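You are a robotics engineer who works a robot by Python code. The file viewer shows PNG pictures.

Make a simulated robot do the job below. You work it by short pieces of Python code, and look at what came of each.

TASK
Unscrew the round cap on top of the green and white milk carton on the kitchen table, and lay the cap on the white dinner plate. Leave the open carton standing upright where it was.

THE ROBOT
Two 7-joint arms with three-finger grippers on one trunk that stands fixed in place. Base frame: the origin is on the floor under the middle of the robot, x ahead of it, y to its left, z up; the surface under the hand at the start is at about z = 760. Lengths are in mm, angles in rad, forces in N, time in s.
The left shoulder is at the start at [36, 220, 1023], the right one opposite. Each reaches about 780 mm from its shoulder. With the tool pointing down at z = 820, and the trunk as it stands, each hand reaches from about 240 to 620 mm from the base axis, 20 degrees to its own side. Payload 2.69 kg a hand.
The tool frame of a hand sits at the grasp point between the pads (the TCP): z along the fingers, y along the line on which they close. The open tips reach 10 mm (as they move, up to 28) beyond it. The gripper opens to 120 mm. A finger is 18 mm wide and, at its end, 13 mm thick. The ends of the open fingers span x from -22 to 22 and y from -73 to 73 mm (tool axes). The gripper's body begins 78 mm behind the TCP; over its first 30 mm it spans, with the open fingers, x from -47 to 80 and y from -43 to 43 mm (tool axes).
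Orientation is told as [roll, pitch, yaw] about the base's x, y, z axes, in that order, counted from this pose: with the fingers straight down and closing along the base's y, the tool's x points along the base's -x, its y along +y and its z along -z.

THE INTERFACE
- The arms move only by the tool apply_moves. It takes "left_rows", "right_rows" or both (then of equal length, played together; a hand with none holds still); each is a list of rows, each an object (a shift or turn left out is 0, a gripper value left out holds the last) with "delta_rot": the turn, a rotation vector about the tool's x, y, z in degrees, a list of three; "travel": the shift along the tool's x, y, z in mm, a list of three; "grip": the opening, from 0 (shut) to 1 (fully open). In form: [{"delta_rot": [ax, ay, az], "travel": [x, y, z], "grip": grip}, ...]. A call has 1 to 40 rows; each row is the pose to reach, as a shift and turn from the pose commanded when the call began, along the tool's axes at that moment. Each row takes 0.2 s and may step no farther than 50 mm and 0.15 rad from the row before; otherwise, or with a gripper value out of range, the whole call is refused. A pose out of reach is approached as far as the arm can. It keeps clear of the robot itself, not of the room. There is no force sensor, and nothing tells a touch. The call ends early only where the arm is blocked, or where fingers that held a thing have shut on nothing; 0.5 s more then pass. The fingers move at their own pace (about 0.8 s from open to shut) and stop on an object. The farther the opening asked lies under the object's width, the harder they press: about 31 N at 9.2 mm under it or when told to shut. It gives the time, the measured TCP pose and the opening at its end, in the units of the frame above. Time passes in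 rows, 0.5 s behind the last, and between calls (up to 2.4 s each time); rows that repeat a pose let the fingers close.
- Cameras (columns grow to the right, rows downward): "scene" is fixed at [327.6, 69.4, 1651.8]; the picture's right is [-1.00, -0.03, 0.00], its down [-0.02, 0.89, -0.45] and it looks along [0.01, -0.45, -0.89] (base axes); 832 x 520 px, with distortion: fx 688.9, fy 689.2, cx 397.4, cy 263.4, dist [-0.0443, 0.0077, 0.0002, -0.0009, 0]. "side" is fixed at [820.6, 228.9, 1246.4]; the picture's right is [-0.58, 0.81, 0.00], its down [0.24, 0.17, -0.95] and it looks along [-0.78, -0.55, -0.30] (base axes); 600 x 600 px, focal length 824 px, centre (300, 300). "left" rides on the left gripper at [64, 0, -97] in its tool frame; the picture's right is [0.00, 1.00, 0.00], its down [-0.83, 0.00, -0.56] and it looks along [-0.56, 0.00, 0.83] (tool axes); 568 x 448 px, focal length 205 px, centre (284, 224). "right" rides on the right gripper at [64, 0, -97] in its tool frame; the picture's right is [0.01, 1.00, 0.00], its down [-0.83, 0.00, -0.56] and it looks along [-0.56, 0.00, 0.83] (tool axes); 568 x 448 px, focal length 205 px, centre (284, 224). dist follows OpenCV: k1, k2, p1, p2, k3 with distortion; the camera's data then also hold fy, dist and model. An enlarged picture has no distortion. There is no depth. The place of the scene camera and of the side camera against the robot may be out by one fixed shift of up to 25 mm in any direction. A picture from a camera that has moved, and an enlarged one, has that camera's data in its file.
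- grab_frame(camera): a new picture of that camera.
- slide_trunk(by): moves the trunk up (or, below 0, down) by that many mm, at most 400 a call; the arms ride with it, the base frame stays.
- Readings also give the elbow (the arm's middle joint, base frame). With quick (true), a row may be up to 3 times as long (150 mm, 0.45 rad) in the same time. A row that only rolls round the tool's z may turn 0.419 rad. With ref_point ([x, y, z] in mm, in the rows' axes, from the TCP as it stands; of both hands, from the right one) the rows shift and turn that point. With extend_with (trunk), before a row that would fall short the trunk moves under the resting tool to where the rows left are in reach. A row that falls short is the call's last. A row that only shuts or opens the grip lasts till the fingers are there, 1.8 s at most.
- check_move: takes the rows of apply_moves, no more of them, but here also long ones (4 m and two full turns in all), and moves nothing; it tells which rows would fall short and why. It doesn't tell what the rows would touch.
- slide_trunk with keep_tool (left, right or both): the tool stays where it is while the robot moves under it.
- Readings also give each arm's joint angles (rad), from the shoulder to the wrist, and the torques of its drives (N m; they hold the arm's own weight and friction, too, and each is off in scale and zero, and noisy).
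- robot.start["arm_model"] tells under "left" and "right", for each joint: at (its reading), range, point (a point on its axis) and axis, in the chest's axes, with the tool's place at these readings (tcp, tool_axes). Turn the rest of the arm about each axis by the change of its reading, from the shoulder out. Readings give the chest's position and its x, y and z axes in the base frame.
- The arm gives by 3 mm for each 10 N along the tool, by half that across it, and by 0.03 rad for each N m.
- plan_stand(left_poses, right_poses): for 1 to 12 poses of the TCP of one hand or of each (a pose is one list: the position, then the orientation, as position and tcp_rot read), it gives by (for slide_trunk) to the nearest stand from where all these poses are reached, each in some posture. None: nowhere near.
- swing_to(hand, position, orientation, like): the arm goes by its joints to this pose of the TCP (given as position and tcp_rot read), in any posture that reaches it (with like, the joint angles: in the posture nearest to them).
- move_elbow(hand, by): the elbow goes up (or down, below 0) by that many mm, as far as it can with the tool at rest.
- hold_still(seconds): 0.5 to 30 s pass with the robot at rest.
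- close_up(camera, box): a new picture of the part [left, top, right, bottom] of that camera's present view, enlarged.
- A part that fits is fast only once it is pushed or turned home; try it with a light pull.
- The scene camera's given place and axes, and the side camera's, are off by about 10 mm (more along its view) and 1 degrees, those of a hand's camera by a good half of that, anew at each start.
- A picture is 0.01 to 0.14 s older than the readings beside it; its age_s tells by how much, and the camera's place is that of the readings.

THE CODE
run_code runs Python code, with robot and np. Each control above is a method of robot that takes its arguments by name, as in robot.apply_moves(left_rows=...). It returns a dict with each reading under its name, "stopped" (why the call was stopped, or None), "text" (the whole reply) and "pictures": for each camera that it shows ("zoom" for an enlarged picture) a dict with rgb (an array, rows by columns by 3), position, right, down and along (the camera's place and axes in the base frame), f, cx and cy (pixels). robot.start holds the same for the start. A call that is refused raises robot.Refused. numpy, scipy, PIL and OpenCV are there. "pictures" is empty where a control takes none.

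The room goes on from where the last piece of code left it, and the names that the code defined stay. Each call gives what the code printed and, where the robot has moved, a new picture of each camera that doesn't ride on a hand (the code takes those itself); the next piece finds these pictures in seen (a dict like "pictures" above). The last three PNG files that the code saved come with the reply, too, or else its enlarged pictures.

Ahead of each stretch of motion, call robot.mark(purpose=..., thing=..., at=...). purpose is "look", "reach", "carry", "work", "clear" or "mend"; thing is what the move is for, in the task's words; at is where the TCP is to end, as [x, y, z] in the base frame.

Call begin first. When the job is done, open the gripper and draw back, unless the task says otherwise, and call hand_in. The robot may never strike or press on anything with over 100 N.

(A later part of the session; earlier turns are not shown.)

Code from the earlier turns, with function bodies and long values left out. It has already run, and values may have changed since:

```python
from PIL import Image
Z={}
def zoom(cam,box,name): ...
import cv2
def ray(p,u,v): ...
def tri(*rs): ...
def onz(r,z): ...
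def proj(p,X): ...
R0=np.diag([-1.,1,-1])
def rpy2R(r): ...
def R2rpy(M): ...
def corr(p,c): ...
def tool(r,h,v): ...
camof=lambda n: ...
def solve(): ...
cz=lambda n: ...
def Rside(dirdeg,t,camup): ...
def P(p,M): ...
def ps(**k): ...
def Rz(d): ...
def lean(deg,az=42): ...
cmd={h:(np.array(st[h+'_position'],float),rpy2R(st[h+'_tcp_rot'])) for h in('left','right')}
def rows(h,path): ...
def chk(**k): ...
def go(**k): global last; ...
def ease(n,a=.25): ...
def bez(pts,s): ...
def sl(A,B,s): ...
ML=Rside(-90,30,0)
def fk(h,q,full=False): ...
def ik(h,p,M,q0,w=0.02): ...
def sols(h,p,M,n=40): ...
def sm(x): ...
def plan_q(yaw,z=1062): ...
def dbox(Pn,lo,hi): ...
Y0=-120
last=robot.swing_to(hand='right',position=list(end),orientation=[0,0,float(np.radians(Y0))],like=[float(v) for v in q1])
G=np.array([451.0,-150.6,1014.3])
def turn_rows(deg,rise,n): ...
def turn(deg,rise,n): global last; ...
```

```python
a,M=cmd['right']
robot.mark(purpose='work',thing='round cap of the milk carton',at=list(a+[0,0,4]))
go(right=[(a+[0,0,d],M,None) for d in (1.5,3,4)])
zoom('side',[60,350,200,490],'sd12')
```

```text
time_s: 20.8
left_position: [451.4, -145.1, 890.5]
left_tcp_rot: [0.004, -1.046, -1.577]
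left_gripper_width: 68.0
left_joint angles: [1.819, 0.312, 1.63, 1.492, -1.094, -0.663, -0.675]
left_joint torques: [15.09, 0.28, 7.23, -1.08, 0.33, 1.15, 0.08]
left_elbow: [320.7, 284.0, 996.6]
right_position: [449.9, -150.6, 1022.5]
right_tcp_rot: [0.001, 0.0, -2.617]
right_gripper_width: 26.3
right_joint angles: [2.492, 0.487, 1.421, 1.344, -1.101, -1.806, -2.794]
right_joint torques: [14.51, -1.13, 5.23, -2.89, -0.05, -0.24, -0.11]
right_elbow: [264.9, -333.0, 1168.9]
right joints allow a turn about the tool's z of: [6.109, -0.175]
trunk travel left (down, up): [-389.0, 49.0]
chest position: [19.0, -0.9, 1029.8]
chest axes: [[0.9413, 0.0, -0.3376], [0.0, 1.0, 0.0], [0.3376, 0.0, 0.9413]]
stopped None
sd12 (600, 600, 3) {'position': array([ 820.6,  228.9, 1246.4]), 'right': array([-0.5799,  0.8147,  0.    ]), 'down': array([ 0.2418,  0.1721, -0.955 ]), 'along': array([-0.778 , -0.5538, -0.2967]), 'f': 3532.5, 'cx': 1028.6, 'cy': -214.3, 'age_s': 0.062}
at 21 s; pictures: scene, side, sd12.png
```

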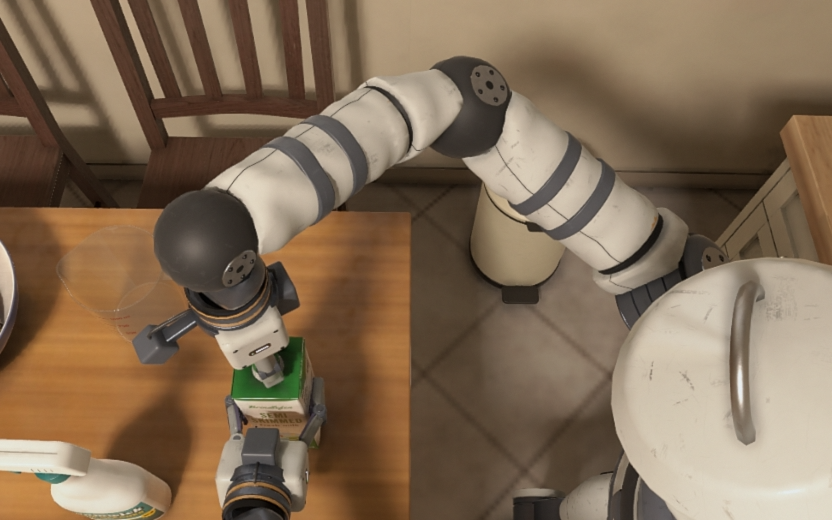

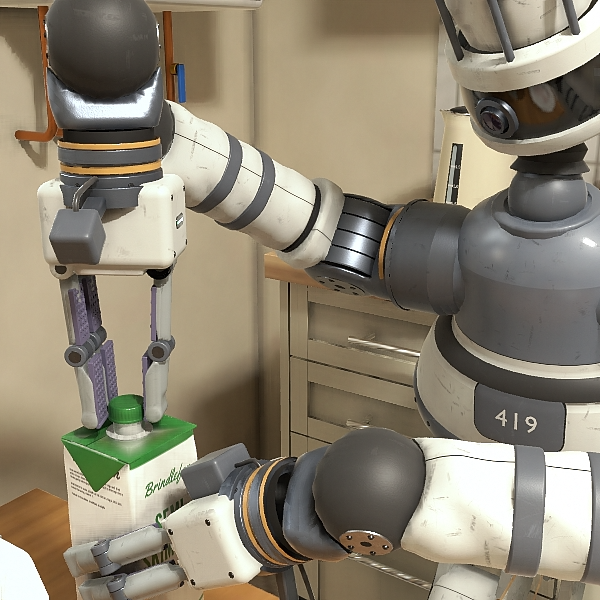

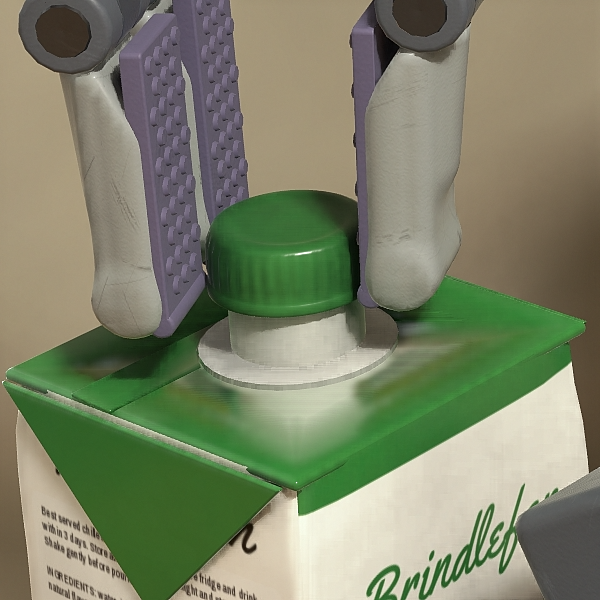

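```python
a,M=cmd['right']
robot.mark(purpose='carry',thing='round cap of the milk carton',at=list(a+[0,0,30]))
go(right=[(a+[0,0,30*s],M,None) for s in ease(4)])
l0=cmd['left'][0]; LE=np.array([365,320,935.]); ML2=Rside(-58,33,0)
n=20; Sr=np.r_[np.zeros(6),ease(n-6)]
lp=[(l0,ML,98)]+[(bez([l0,l0-150*ML[:,2],[440,170,960],LE],s),sl(ML,ML2,r),98) for s,r in zip(ease(n),Sr)]
c=robot.check_move(left_rows=rows('left',lp))['text'];print(c)
assert 'every row' in c
robot.mark(purpose='clear',thing='milk carton',at=list(LE))
go(left=lp)
zoom('side',[40,330,220,510],'sd13')
p=robot.grab_frame(camera='left')['pictures']['left'];Z['l5']=p;Image.fromarray(p['rgb']).resize((1136,896),Image.LANCZOS).save('l5.png')
```

```text
time_s: 22.0
left_position: [451.4, -145.1, 890.5]
left_tcp_rot: [0.004, -1.046, -1.577]
left_gripper_width: 68.0
left_joint angles: [1.819, 0.312, 1.63, 1.494, -1.094, -0.663, -0.675]
left_joint torques: [15.34, 0.55, 7.17, -0.78, 0.32, 1.15, 0.1]
left_elbow: [320.7, 284.0, 996.6]
right_position: [450.1, -151.0, 1052.0]
right_tcp_rot: [0.001, 0.0, -2.617]
right_gripper_width: 26.3
right_joint angles: [2.538, 0.445, 1.426, 1.241, -1.075, -1.871, -2.838]
right_joint torques: [14.49, -0.23, 4.86, -2.99, -0.12, -0.22, -0.04]
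right_elbow: [263.4, -320.1, 1179.4]
right joints allow a turn about the tool's z of: [6.109, -0.175]
trunk travel left (down, up): [-389.0, 49.0]
chest position: [19.0, -0.9, 1029.8]
chest axes: [[0.9413, 0.0, -0.3377], [0.0, 1.0, 0.0], [0.3377, 0.0, 0.9413]]
stopped None
every row is in reach
time_s: 22.6
left_position: [451.4, -145.1, 890.5]
left_tcp_rot: [0.004, -1.046, -1.577]
left_gripper_width: 68.0
left_joint angles: [1.819, 0.312, 1.63, 1.494, -1.094, -0.663, -0.675]
left_joint torques: [15.29, 0.85, 6.88, -0.69, 0.37, 1.05, 0.03]
left_elbow: [320.7, 284.0, 996.6]
right_position: [450.1, -151.0, 1052.1]
right_tcp_rot: [0.001, 0.0, -2.617]
right_gripper_width: 13.7
right_joint angles: [2.538, 0.445, 1.426, 1.239, -1.075, -1.871, -2.838]
right_joint torques: [13.96, -0.36, 4.77, -3.08, -0.08, -0.16, -0.05]
right_elbow: [263.4, -320.1, 1179.4]
left joints allow a turn about the tool's z of: [2.443, -5.236]
trunk travel left (down, up): [-388.0, 50.0]
chest position: [19.0, -0.9, 1029.8]
chest axes: [[0.9413, 0.0, -0.3377], [0.0, 1.0, 0.0], [0.3377, 0.0, 0.9413]]
stopped in row 1 (right hand): the held thing left the tool; the commanded pose is now the measured one
stopped stopped in row 1 (right hand): the held thing left the tool; the commanded pose is now the measured one
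sd13 (600, 600, 3) {'position': array([ 820.6,  228.9, 1246.4]), 'right': array([-0.5799,  0.8147,  0.    ]), 'down': array([ 0.2418,  0.1721, -0.955 ]), 'along': array([-0.778 , -0.5538, -0.2967]), 'f': 2747.5, 'cx': 866.7, 'cy': -100.0, 'age_s': 0.089}
at 23 s; pictures: scene, side, sd13.png, l5.png
```

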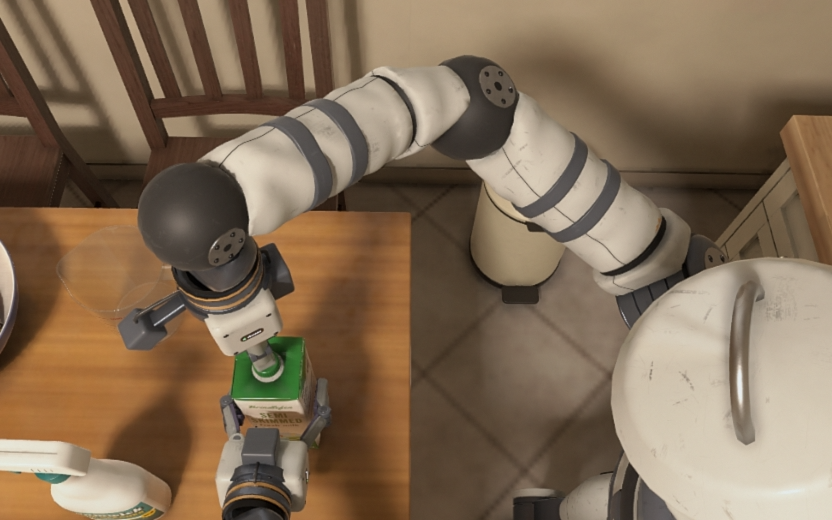

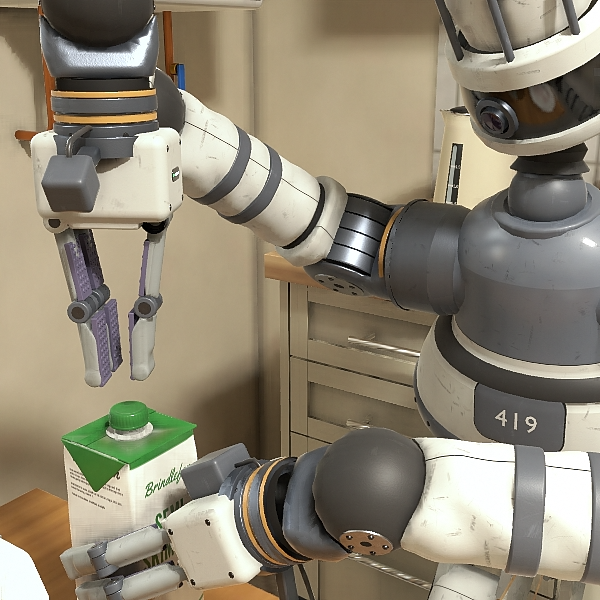

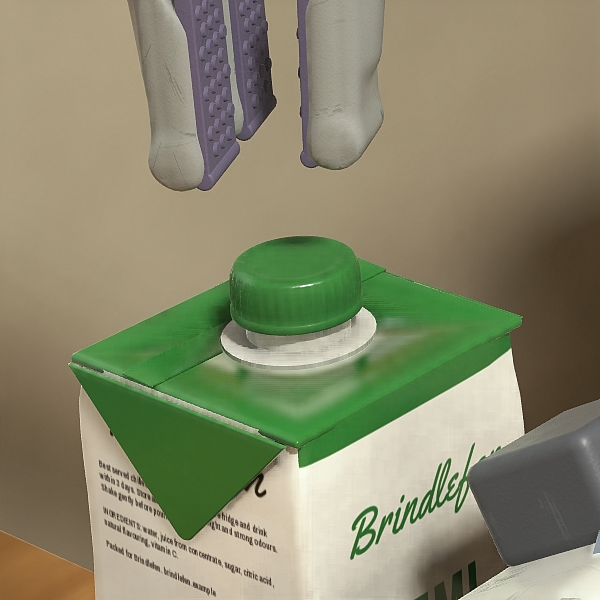

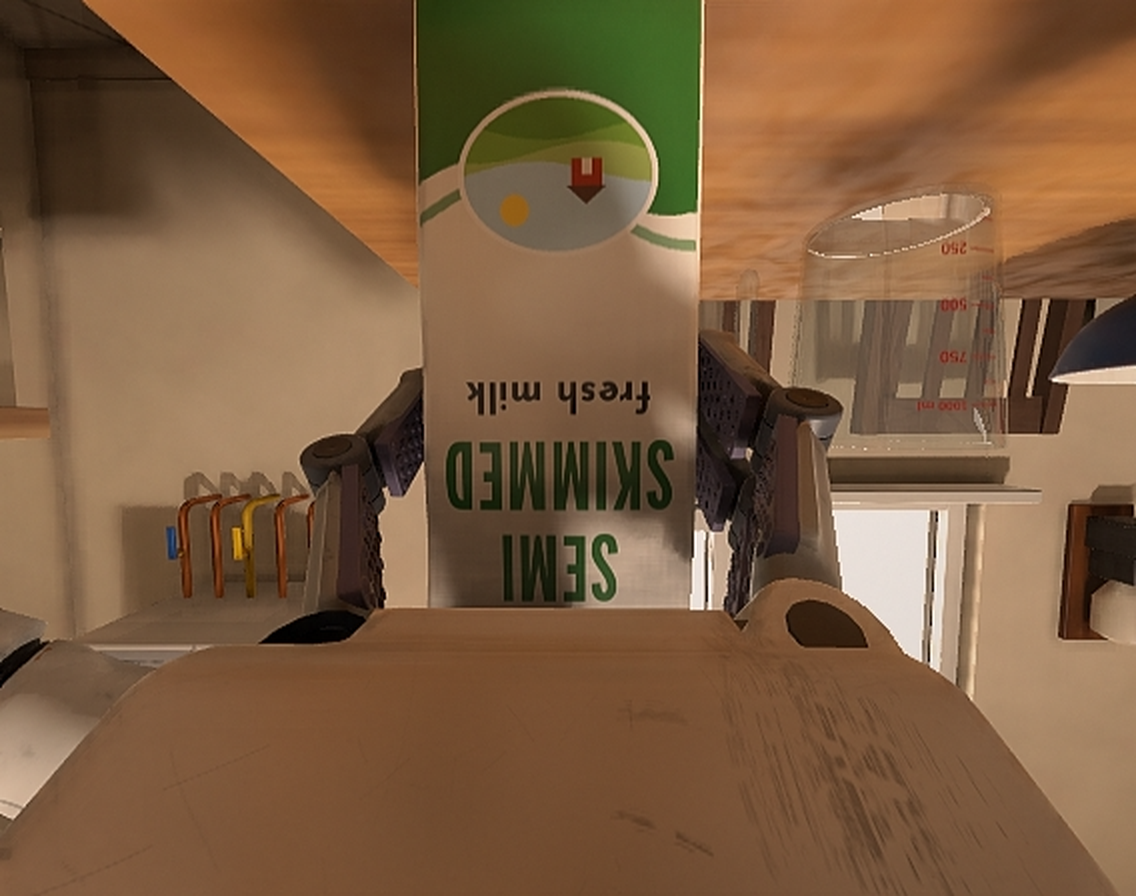

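```python
r=robot.grab_frame(camera='right');print(r['text'],[k for k in r])
zoom('side',[60,350,200,490],'sd14');zoom('right',[184,120,384,300],'r8');zoom('scene',[190,320,370,480],'sc6')
```

```text
taken ['stopped', 'text', 'taken', 'pictures']
sd14 (600, 600, 3) {'position': array([ 820.6,  228.9, 1246.4]), 'right': array([-0.5799,  0.8147,  0.    ]), 'down': array([ 0.2418,  0.1721, -0.955 ]), 'along': array([-0.778 , -0.5538, -0.2967]), 'f': 3532.5, 'cx': 1028.6, 'cy': -214.3, 'age_s': 0.089}
r8 (448, 568, 3) {'position': array([ 507.6, -116.8, 1148.1]), 'right': array([ 5.063e-01, -8.623e-01,  7.000e-04]), 'down': array([-0.7171, -0.4206,  0.5558]), 'along': array([-0.479 , -0.2819, -0.8313]), 'f': 509.2, 'cx': 284.0, 'cy': 258.8, 'age_s': 0.042}
sc6 (518, 832, 3) {'position': array([ 327.6,   69.4, 1651.8]), 'right': array([-0.9997, -0.025 ,  0.    ]), 'down': array([-0.0224,  0.8946, -0.4463]), 'along': array([ 0.0112, -0.4461, -0.8949]), 'f': 2211.4, 'cx': 795.0, 'cy': -181.8, 'age_s': 0.075}
at 23 s; pictures: sd14.png, r8.png, sc6.png
```

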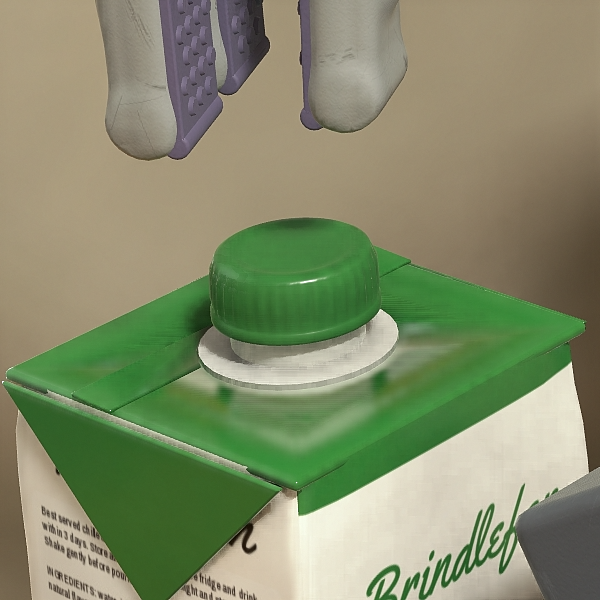

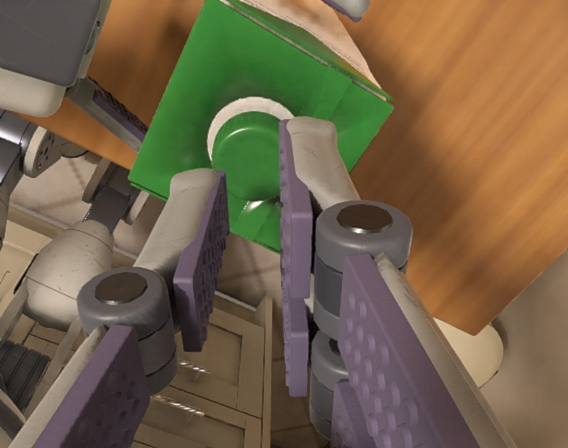

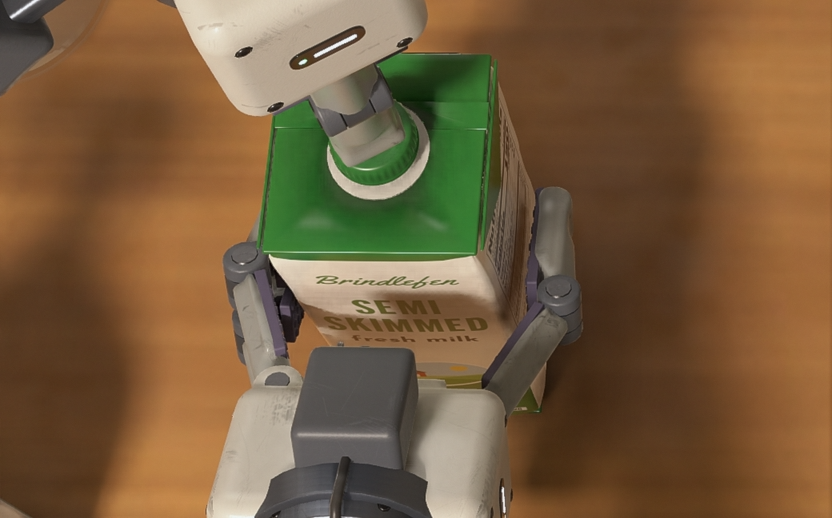

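```python
def crop(n,b,k): return Image.fromarray(Z[n]['rgb']).crop(b).resize(((b[2]-b[0])*k,(b[3]-b[1])*k),Image.BICUBIC)
im=Image.new('RGB',(1440,480))
for i,n in enumerate(['r5','r6','r7']): im.paste(crop(n,(175,125,335,285),3),(480*i,0))
im.save('cmp1.png')
def shift(a,b,box):
    A=cv2.cvtColor(Z[a]['rgb'],cv2.COLOR_RGB2GRAY);B=cv2.cvtColor(Z[b]['rgb'],cv2.COLOR_RGB2GRAY)
    m=cv2.matchTemplate(B,A[box[1]:box[3],box[0]:box[2]],cv2.TM_CCOEFF_NORMED);_,v,_,l=cv2.minMaxLoc(m);return l[0]-box[0],l[1]-box[1],round(v,2)
print('finger',shift('sd11','sd12',(100,60,200,280)),shift('sd11','sd12',(360,60,470,270)),'cap',shift('sd11','sd12',(225,225,350,330)),'carton',shift('sd11','sd12',(200,430,400,560)))
print('cap now vs tight',shift('sd8','sd14',(220,250,375,355)),'carton',shift('sd8','sd14',(200,430,400,560)))
im=Image.new('RGB',(1200,1000))
for i,n in enumerate(['sd9','sd11','sd12','sd14']): im.paste(crop(n,(140,170,440,420),2),(600*(i%2),500*(i//2)))
im.save('cmp2.png')
```

```text
finger (-2, -26, 0.96) (-1, -27, 0.99) cap (0, -26, 0.97) carton (0, 0, 1.0)
cap now vs tight (-3, -17, 0.82) carton (0, 0, 0.99)
at 23 s; pictures: cmp1.png, cmp2.png
```

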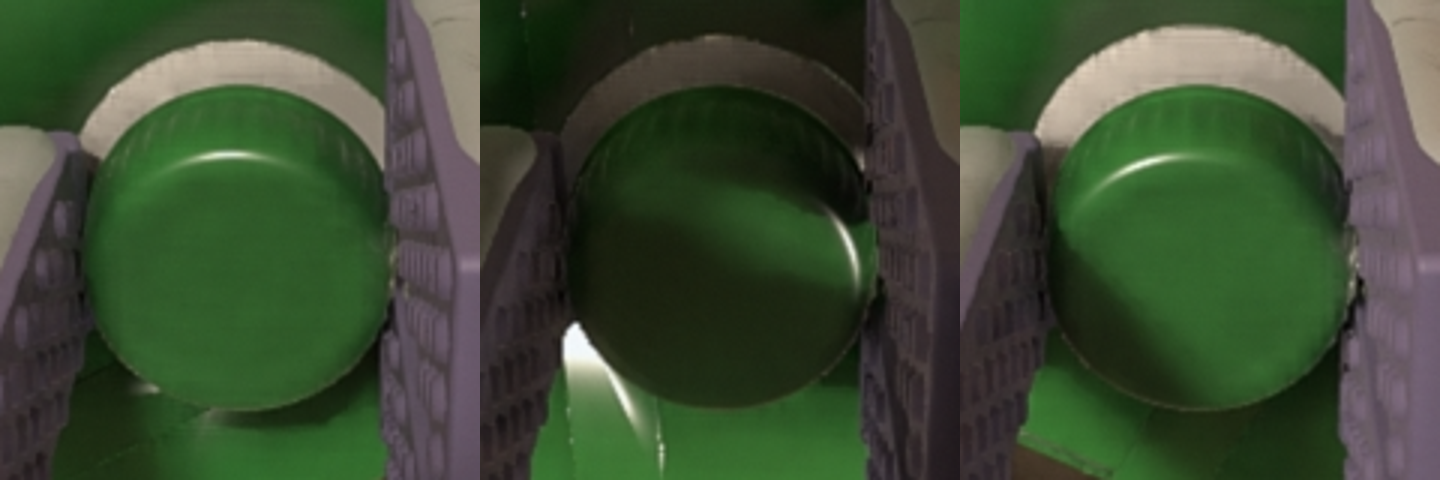

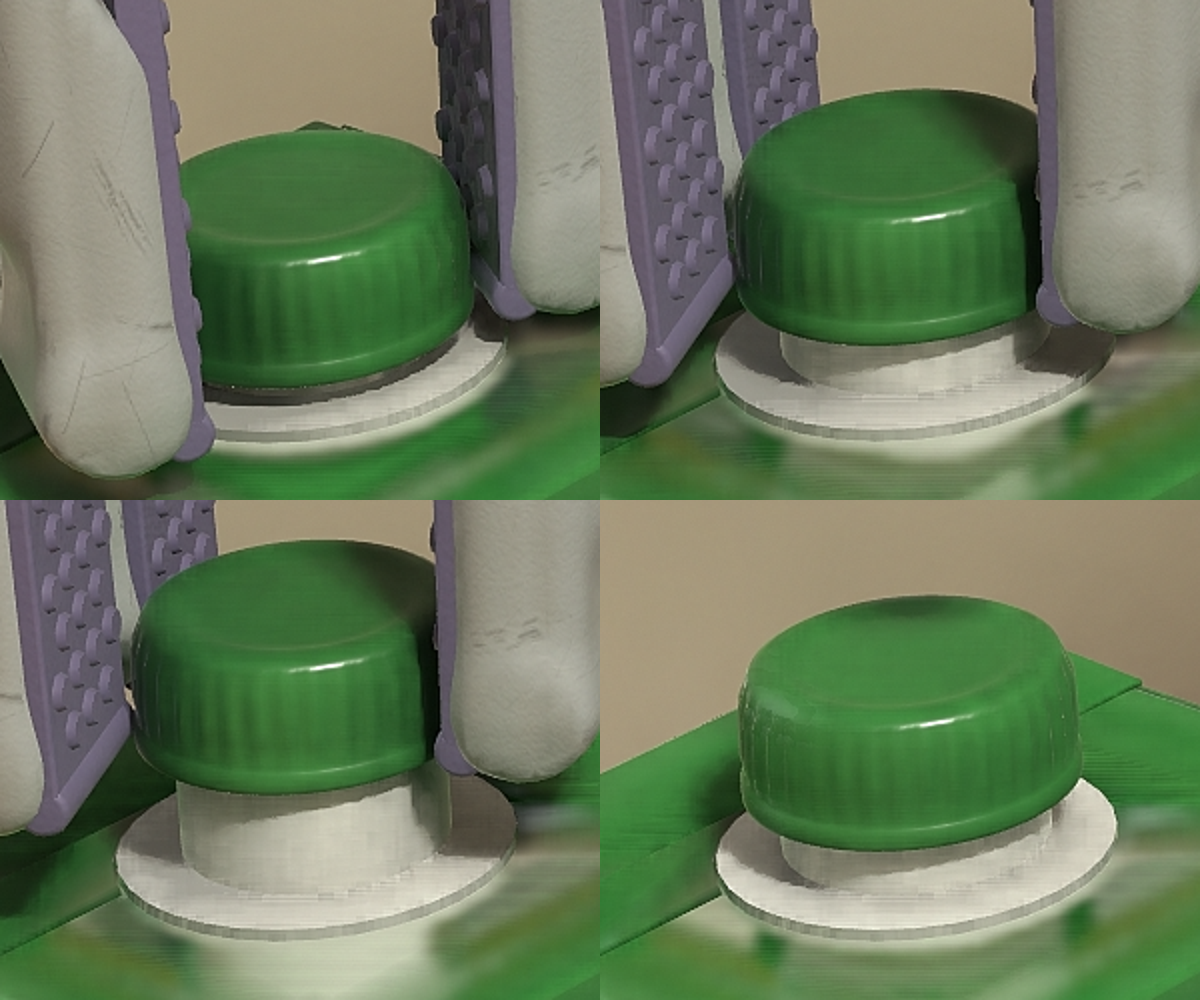

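```python
for h in('left','right'): cmd[h]=(np.array(last[h+'_position'],float),rpy2R(last[h+'_tcp_rot']))
def go(**k):
    global last
    last=robot.apply_moves(**{h+'_rows':rows(h,v) for h,v in k.items()})
    for h,v in k.items(): cmd[h]=(np.array(v[-1][0],float),v[-1][1])
    if last['stopped']:
        for h in('left','right'): cmd[h]=(np.array(last[h+'_position'],float),rpy2R(last[h+'_tcp_rot']))
    print(last['text']); print('stopped',last['stopped']); return last
a,M=cmd['right'];b=np.array([451.0,-150.7,1015.0])
robot.mark(purpose='mend',thing='round cap of the milk carton',at=list(b))
go(right=[(a,M,42)]+[(a+(b-a)*s,M,42) for s in ease(5)])
zoom('side',[60,350,200,490],'sd15');zoom('right',[184,120,384,300],'r9')
```

```text
time_s: 24.9
left_position: [451.4, -145.1, 890.5]
left_tcp_rot: [0.007, -1.048, -1.578]
left_gripper_width: 97.9
left_joint angles: [1.819, 0.312, 1.63, 1.494, -1.094, -0.663, -0.675]
left_joint torques: [14.66, 0.1, 6.97, -0.54, 0.42, 1.03, 0.04]
left_elbow: [320.7, 284.0, 996.6]
right_position: [451.8, -150.5, 1013.4]
right_tcp_rot: [0.001, 0.0, -2.617]
right_gripper_width: 41.7
right_joint angles: [2.494, 0.492, 1.395, 1.36, -1.096, -1.778, -2.796]
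right_joint torques: [14.23, -0.64, 5.37, -2.63, -0.07, -0.12, -0.02]
right_elbow: [264.2, -333.1, 1166.7]
right joints allow a turn about the tool's z of: [6.109, -0.175]
trunk travel left (down, up): [-388.0, 50.0]
chest position: [19.0, -0.9, 1029.8]
chest axes: [[0.9413, 0.0, -0.3376], [0.0, 1.0, 0.0], [0.3376, 0.0, 0.9413]]
stopped None
sd15 (600, 600, 3) {'position': array([ 820.6,  228.9, 1246.4]), 'right': array([-0.5799,  0.8147,  0.    ]), 'down': array([ 0.2418,  0.1721, -0.955 ]), 'along': array([-0.778 , -0.5538, -0.2967]), 'f': 3532.5, 'cx': 1028.6, 'cy': -214.3, 'age_s': 0.047}
r9 (448, 568, 3) {'position': array([ 507.8, -118.6, 1111.3]), 'right': array([ 0.5059, -0.8626,  0.0025]), 'down': array([-0.7176, -0.4191,  0.5563]), 'along': array([-0.4789, -0.2832, -0.831 ]), 'f': 509.2, 'cx': 284.0, 'cy': 258.8, 'age_s': 0.034}
at 25 s; pictures: scene, side, sd15.png, r9.png
```

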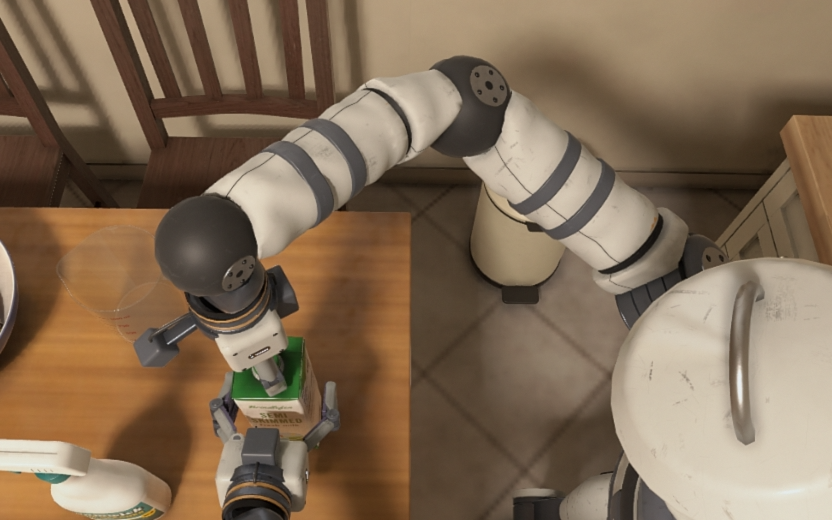

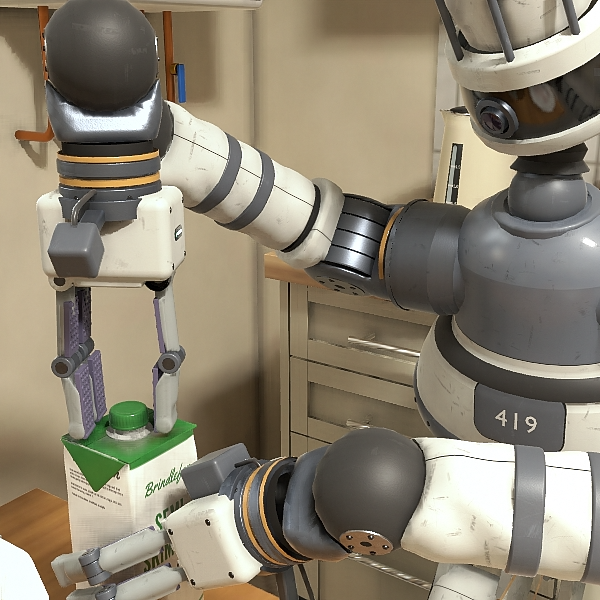

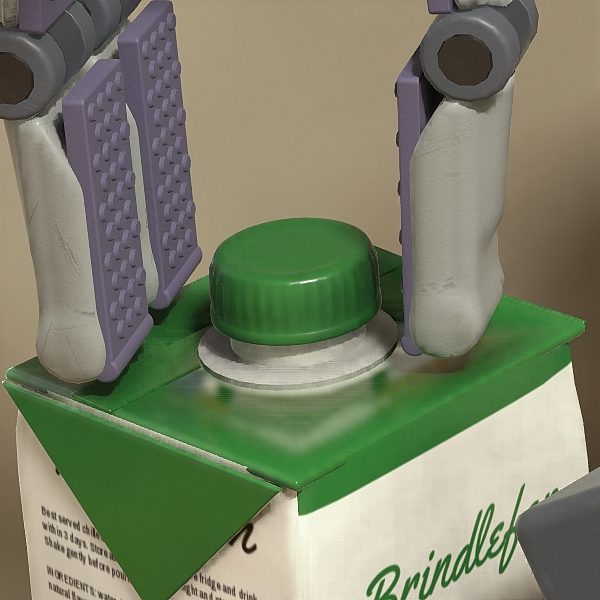

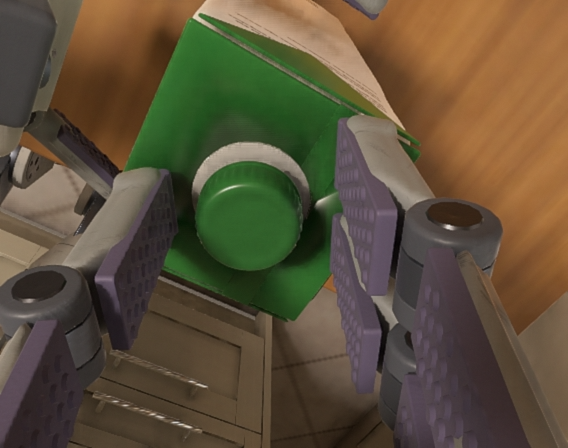

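```python
a,M=cmd['right'];b=a+[-0.9,0.9,0.3]
robot.mark(purpose='mend',thing='round cap of the milk carton',at=list(b+[0,0,6]))
go(right=[(b,M,42),(b,M,19)]+[(b+[0,0,d],M,19) for d in (1,3.5,6)])
zoom('side',[60,350,200,490],'sd16');zoom('right',[184,120,384,300],'r10')
print('carton',shift('sd8','sd16',(200,430,400,560)))
```

```text
time_s: 26.8
left_position: [451.7, -145.1, 890.2]
left_tcp_rot: [0.005, -1.047, -1.574]
left_gripper_width: 97.9
left_joint angles: [1.819, 0.312, 1.63, 1.494, -1.094, -0.663, -0.675]
left_joint torques: [14.91, 0.03, 7.1, -0.58, 0.41, 0.96, 0.02]
left_elbow: [320.7, 284.0, 996.6]
right_position: [451.8, -150.1, 1020.0]
right_tcp_rot: [0.001, 0.0, -2.617]
right_gripper_width: 26.4
right_joint angles: [2.505, 0.483, 1.396, 1.344, -1.089, -1.791, -2.8]
right_joint torques: [13.67, -0.81, 5.57, -3.17, 0.01, -0.31, -0.1]
right_elbow: [264.2, -330.3, 1167.0]
right joints allow a turn about the tool's z of: [6.109, -0.175]
trunk travel left (down, up): [-388.0, 50.0]
chest position: [19.3, -0.9, 1029.8]
chest axes: [[0.9412, 0.0, -0.3378], [0.0, 1.0, 0.0], [0.3378, 0.0, 0.9412]]
stopped None
sd16 (600, 600, 3) {'position': array([ 820.6,  228.9, 1246.4]), 'right': array([-0.5799,  0.8147,  0.    ]), 'down': array([ 0.2418,  0.1721, -0.955 ]), 'along': array([-0.778 , -0.5538, -0.2967]), 'f': 3532.5, 'cx': 1028.6, 'cy': -214.3, 'age_s': 0.067}
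r10 (448, 568, 3) {'position': array([ 507.2, -117.5, 1115.6]), 'right': array([ 0.5048, -0.8633,  0.0038]), 'down': array([-0.7188, -0.4179,  0.5556]), 'along': array([-0.478 , -0.2832, -0.8315]), 'f': 509.2, 'cx': 284.0, 'cy': 258.8, 'age_s': 0.054}
carton (-7, 2, 0.98)
at 27 s; pictures: scene, side, sd16.png, r10.png
```

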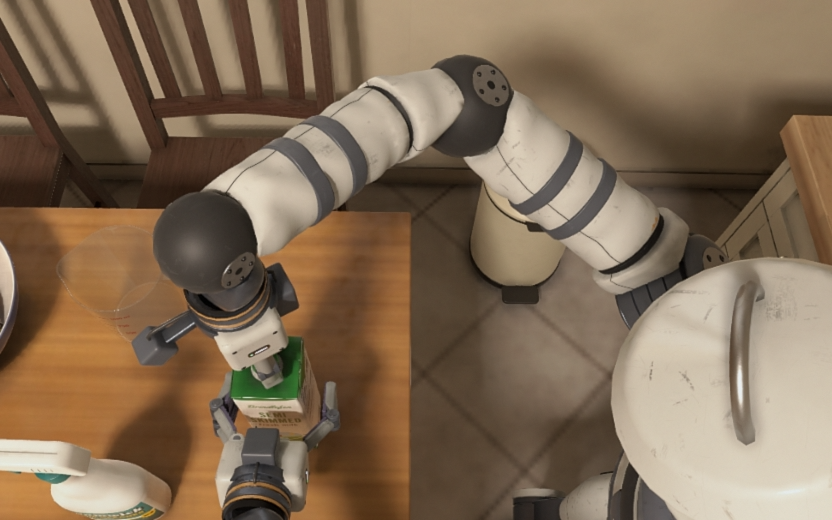

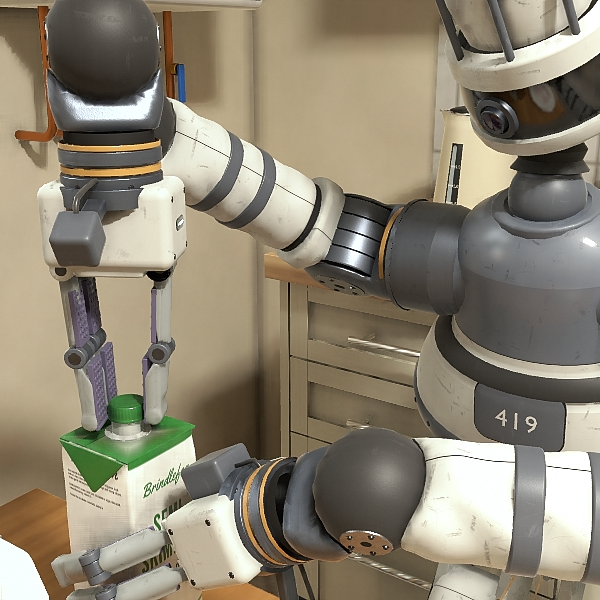

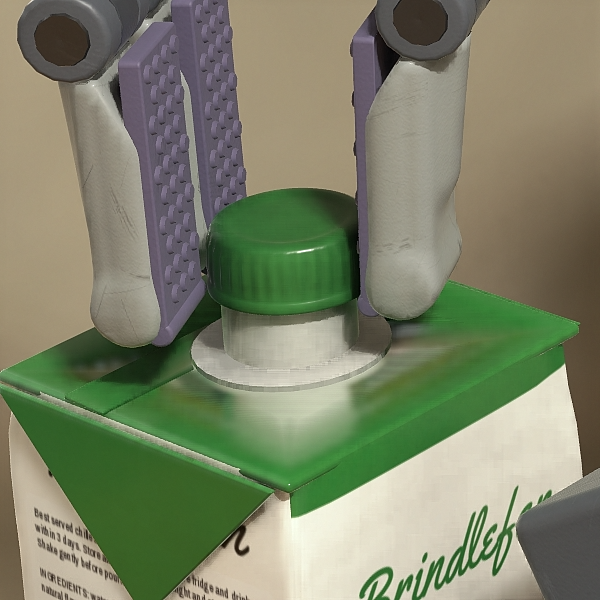

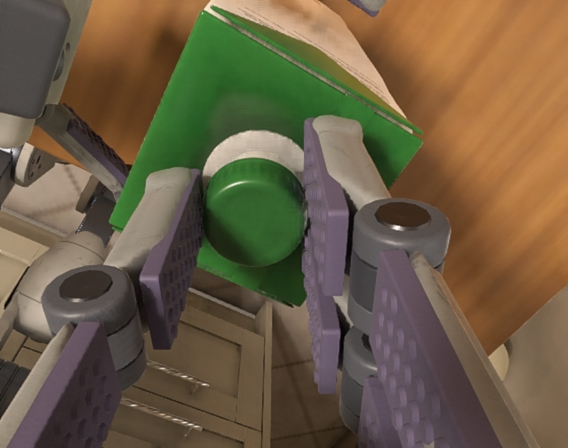

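```python
a,M=cmd['right']
robot.mark(purpose='carry',thing='round cap of the milk carton',at=list(a+[-.7,0,20]))
go(right=[(a+[-.7,0,20*s],M,19) for s in ease(5)])
zoom('side',[60,350,200,490],'sd17');zoom('right',[184,120,384,300],'r11')
print('carton',shift('sd8','sd17',(200,430,400,560)))
```

```text
time_s: 28.2
left_position: [451.4, -145.2, 890.4]
left_tcp_rot: [0.007, -1.049, -1.578]
left_gripper_width: 97.9
left_joint angles: [1.819, 0.312, 1.63, 1.494, -1.094, -0.663, -0.675]
left_joint torques: [14.85, 0.26, 7.2, -0.61, 0.39, 0.99, 0.04]
left_elbow: [320.7, 284.0, 996.6]
right_position: [449.2, -150.4, 1039.9]
right_tcp_rot: [0.001, 0.0, -2.617]
right_gripper_width: 26.4
right_joint angles: [2.536, 0.459, 1.401, 1.283, -1.068, -1.834, -2.822]
right_joint torques: [14.13, -0.98, 5.08, -2.8, -0.16, -0.22, -0.02]
right_elbow: [263.3, -323.0, 1177.1]
right joints allow a turn about the tool's z of: [6.109, -0.175]
trunk travel left (down, up): [-388.0, 50.0]
chest position: [19.0, -0.9, 1029.8]
chest axes: [[0.9413, 0.0, -0.3376], [0.0, 1.0, 0.0], [0.3376, 0.0, 0.9413]]
stopped None
sd17 (600, 600, 3) {'position': array([ 820.6,  228.9, 1246.4]), 'right': array([-0.5799,  0.8147,  0.    ]), 'down': array([ 0.2418,  0.1721, -0.955 ]), 'along': array([-0.778 , -0.5538, -0.2967]), 'f': 3532.5, 'cx': 1028.6, 'cy': -214.3, 'age_s': 0.089}
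r11 (448, 568, 3) {'position': array([ 505.7, -116.6, 1135.9]), 'right': array([ 0.5053, -0.863 ,  0.0025]), 'down': array([-0.7186, -0.4192,  0.5549]), 'along': array([-0.4778, -0.2822, -0.8319]), 'f': 509.2, 'cx': 284.0, 'cy': 258.8, 'age_s': 0.042}
carton (-7, 2, 0.98)
at 28 s; pictures: scene, side, sd17.png, r11.png
```

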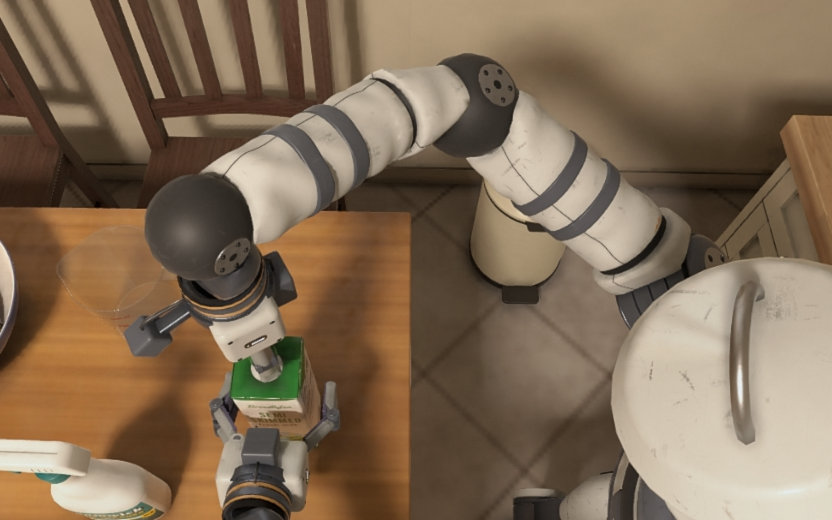

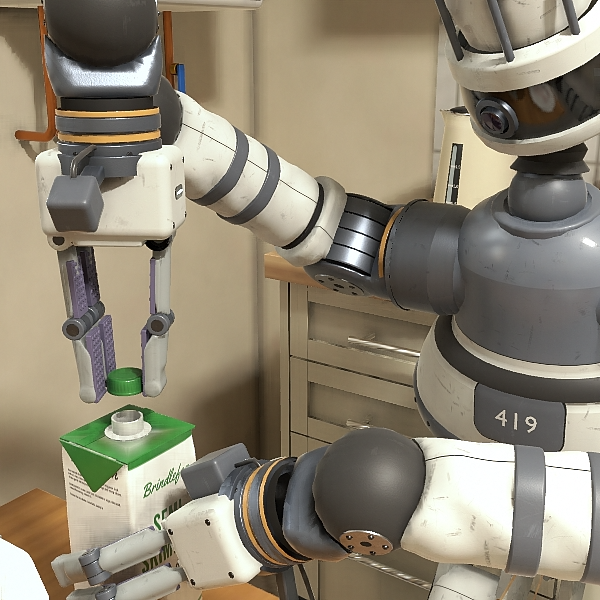

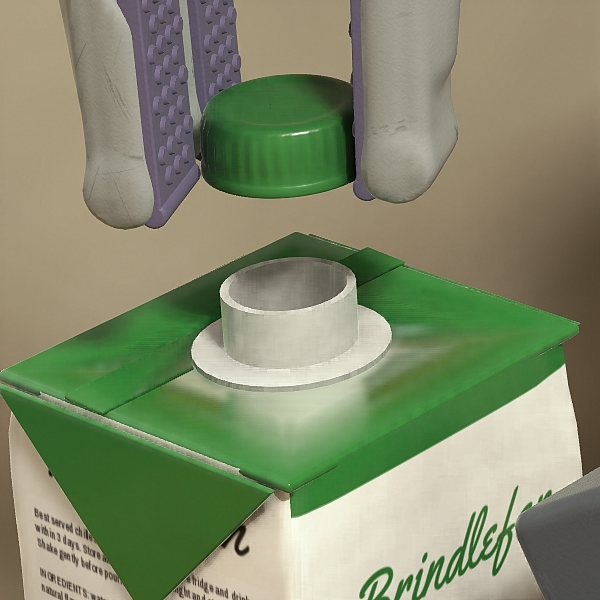

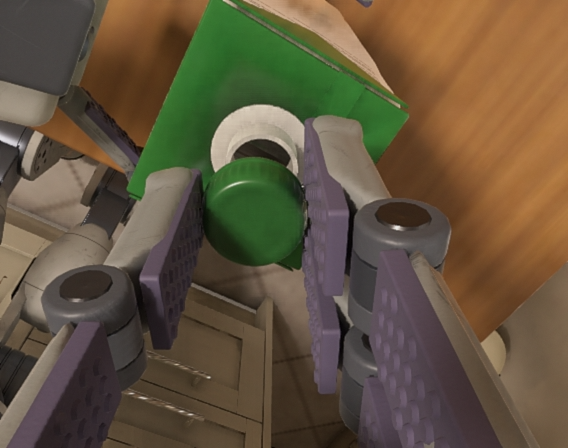

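```python
l0,Ml0=cmd['left']
n=20; Sr=np.r_[np.zeros(6),ease(n-6)]
lp=[(bez([l0,l0-150*ML[:,2],[440,170,960],LE],s),sl(Ml0,ML2,r),98) for s,r in zip(ease(n),Sr)]
robot.mark(purpose='clear',thing='milk carton',at=list(LE))
go(left=lp)
zoom('right',[184,120,384,300],'r12')
p=robot.grab_frame(camera='left')['pictures']['left'];Z['l5']=p;Image.fromarray(p['rgb']).resize((1136,896),Image.LANCZOS).save('l5.png')
print('cap in hand',shift('r11','r12',(215,175,295,255)))
```

```text
time_s: 32.4
left_position: [362.0, 320.2, 934.5]
left_tcp_rot: [0.003, -0.999, -1.011]
left_gripper_width: 97.9
left_joint angles: [1.798, 1.803, 1.772, 2.026, -0.71, -0.979, -1.014]
left_joint torques: [5.86, 2.07, 6.1, -2.19, 0.77, 0.59, 0.02]
left_elbow: [-5.6, 511.3, 1034.1]
right_position: [449.2, -150.5, 1039.8]
right_tcp_rot: [0.001, 0.0, -2.617]
right_gripper_width: 26.4
right_joint angles: [2.531, 0.459, 1.4, 1.285, -1.07, -1.831, -2.824]
right_joint torques: [14.68, -0.76, 5.45, -2.87, -0.11, -0.22, 0.0]
right_elbow: [260.2, -325.3, 1178.4]
left joints allow a turn about the tool's z of: [2.094, -5.236]
trunk travel left (down, up): [-388.0, 50.0]
chest position: [17.1, 0.2, 1030.9]
chest axes: [[0.9424, 0.0, -0.3346], [0.0, 1.0, 0.0], [0.3346, 0.0, 0.9424]]
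stopped None
r12 (448, 568, 3) {'position': array([ 505.8, -116.7, 1135.7]), 'right': array([ 0.505 , -0.8631,  0.0026]), 'down': array([-0.7188, -0.4189,  0.5549]), 'along': array([-0.4778, -0.2821, -0.8319]), 'f': 509.2, 'cx': 284.0, 'cy': 258.8, 'age_s': 0.042}
cap in hand (0, 0, 1.0)
at 32 s; pictures: scene, side, r12.png, l5.png
```

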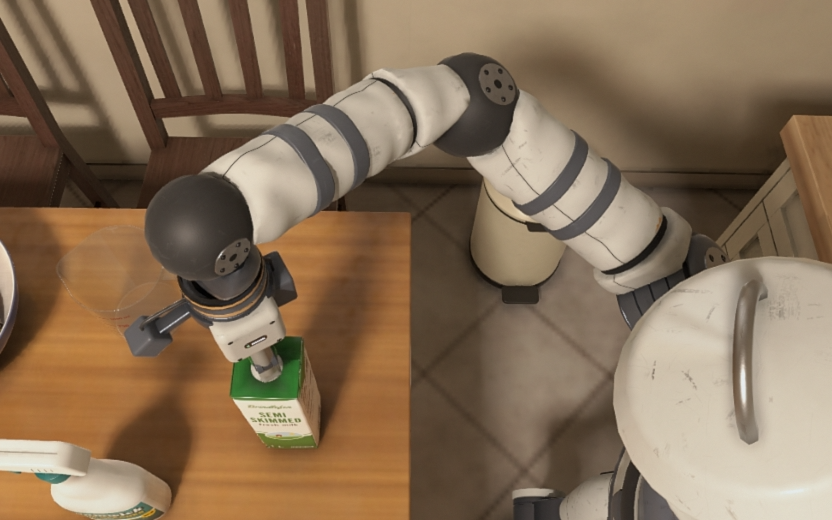

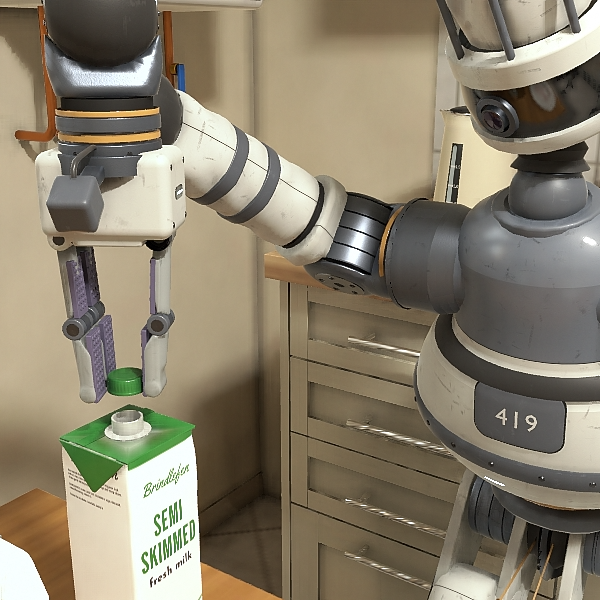

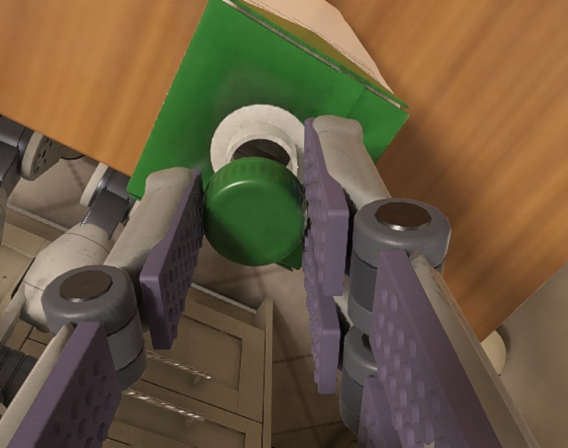

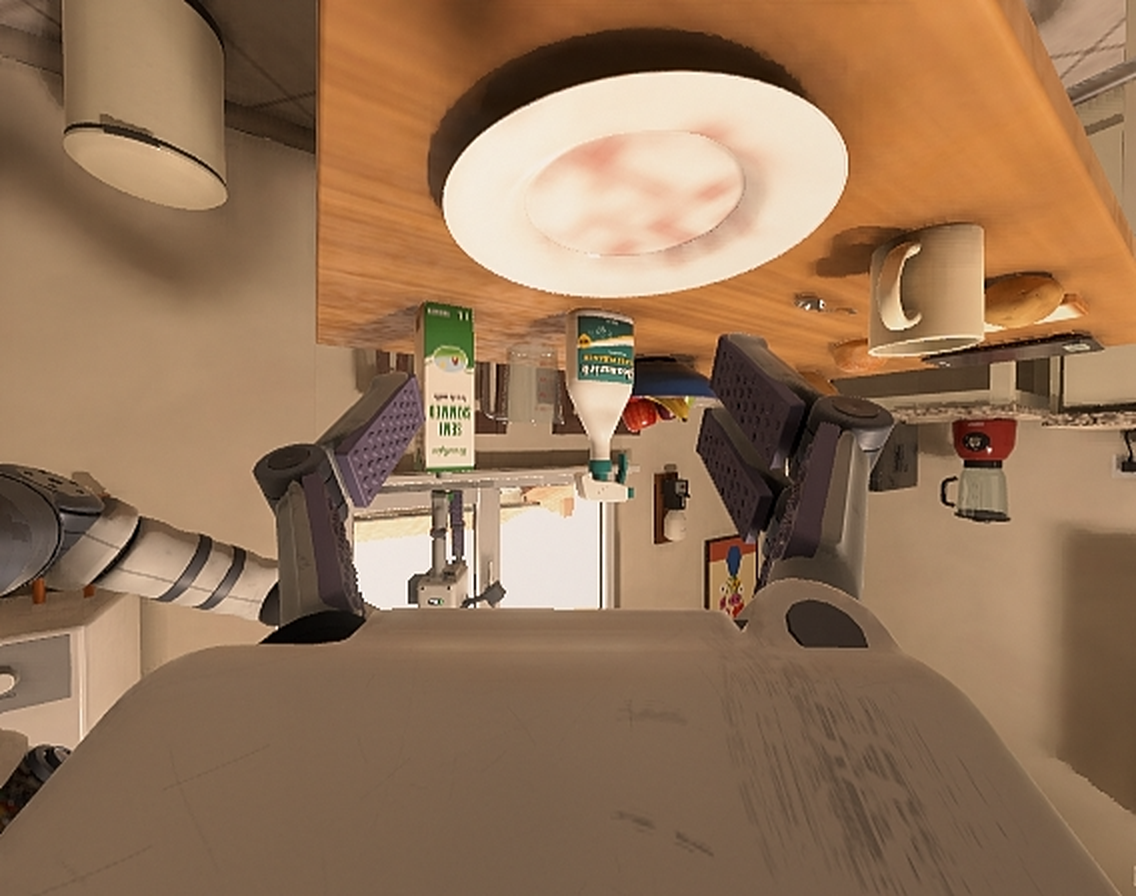

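```python
zoom('left',[245,40,395,155],'l6');zoom('left',[190,140,270,260],'l7')
def up(n,k=2): Image.fromarray(Z[n]['rgb']).resize((Z[n]['rgb'].shape[1]*k,Z[n]['rgb'].shape[0]*k),Image.BICUBIC).save(n+'u.png')
up('l2');up('l6');up('l7')
```

```text
l6 (448, 568, 3) {'position': array([302.6, 418.5, 932.8]), 'right': array([0.8489, 0.5285, 0.0053]), 'down': array([-0.0145,  0.0135,  0.9998]), 'along': array([ 0.5284, -0.8488,  0.0191]), 'f': 774.7, 'cx': 147.7, 'cy': 703.0, 'age_s': 0.053}
l7 (448, 568, 3) {'position': array([302.6, 418.5, 932.8]), 'right': array([0.8489, 0.5285, 0.0053]), 'down': array([-0.0145,  0.0135,  0.9998]), 'along': array([ 0.5284, -0.8488,  0.0191]), 'f': 763.7, 'cx': 485.6, 'cy': 313.6, 'age_s': 0.053}
at 32 s; pictures: l2u.png, l6u.png, l7u.png
```

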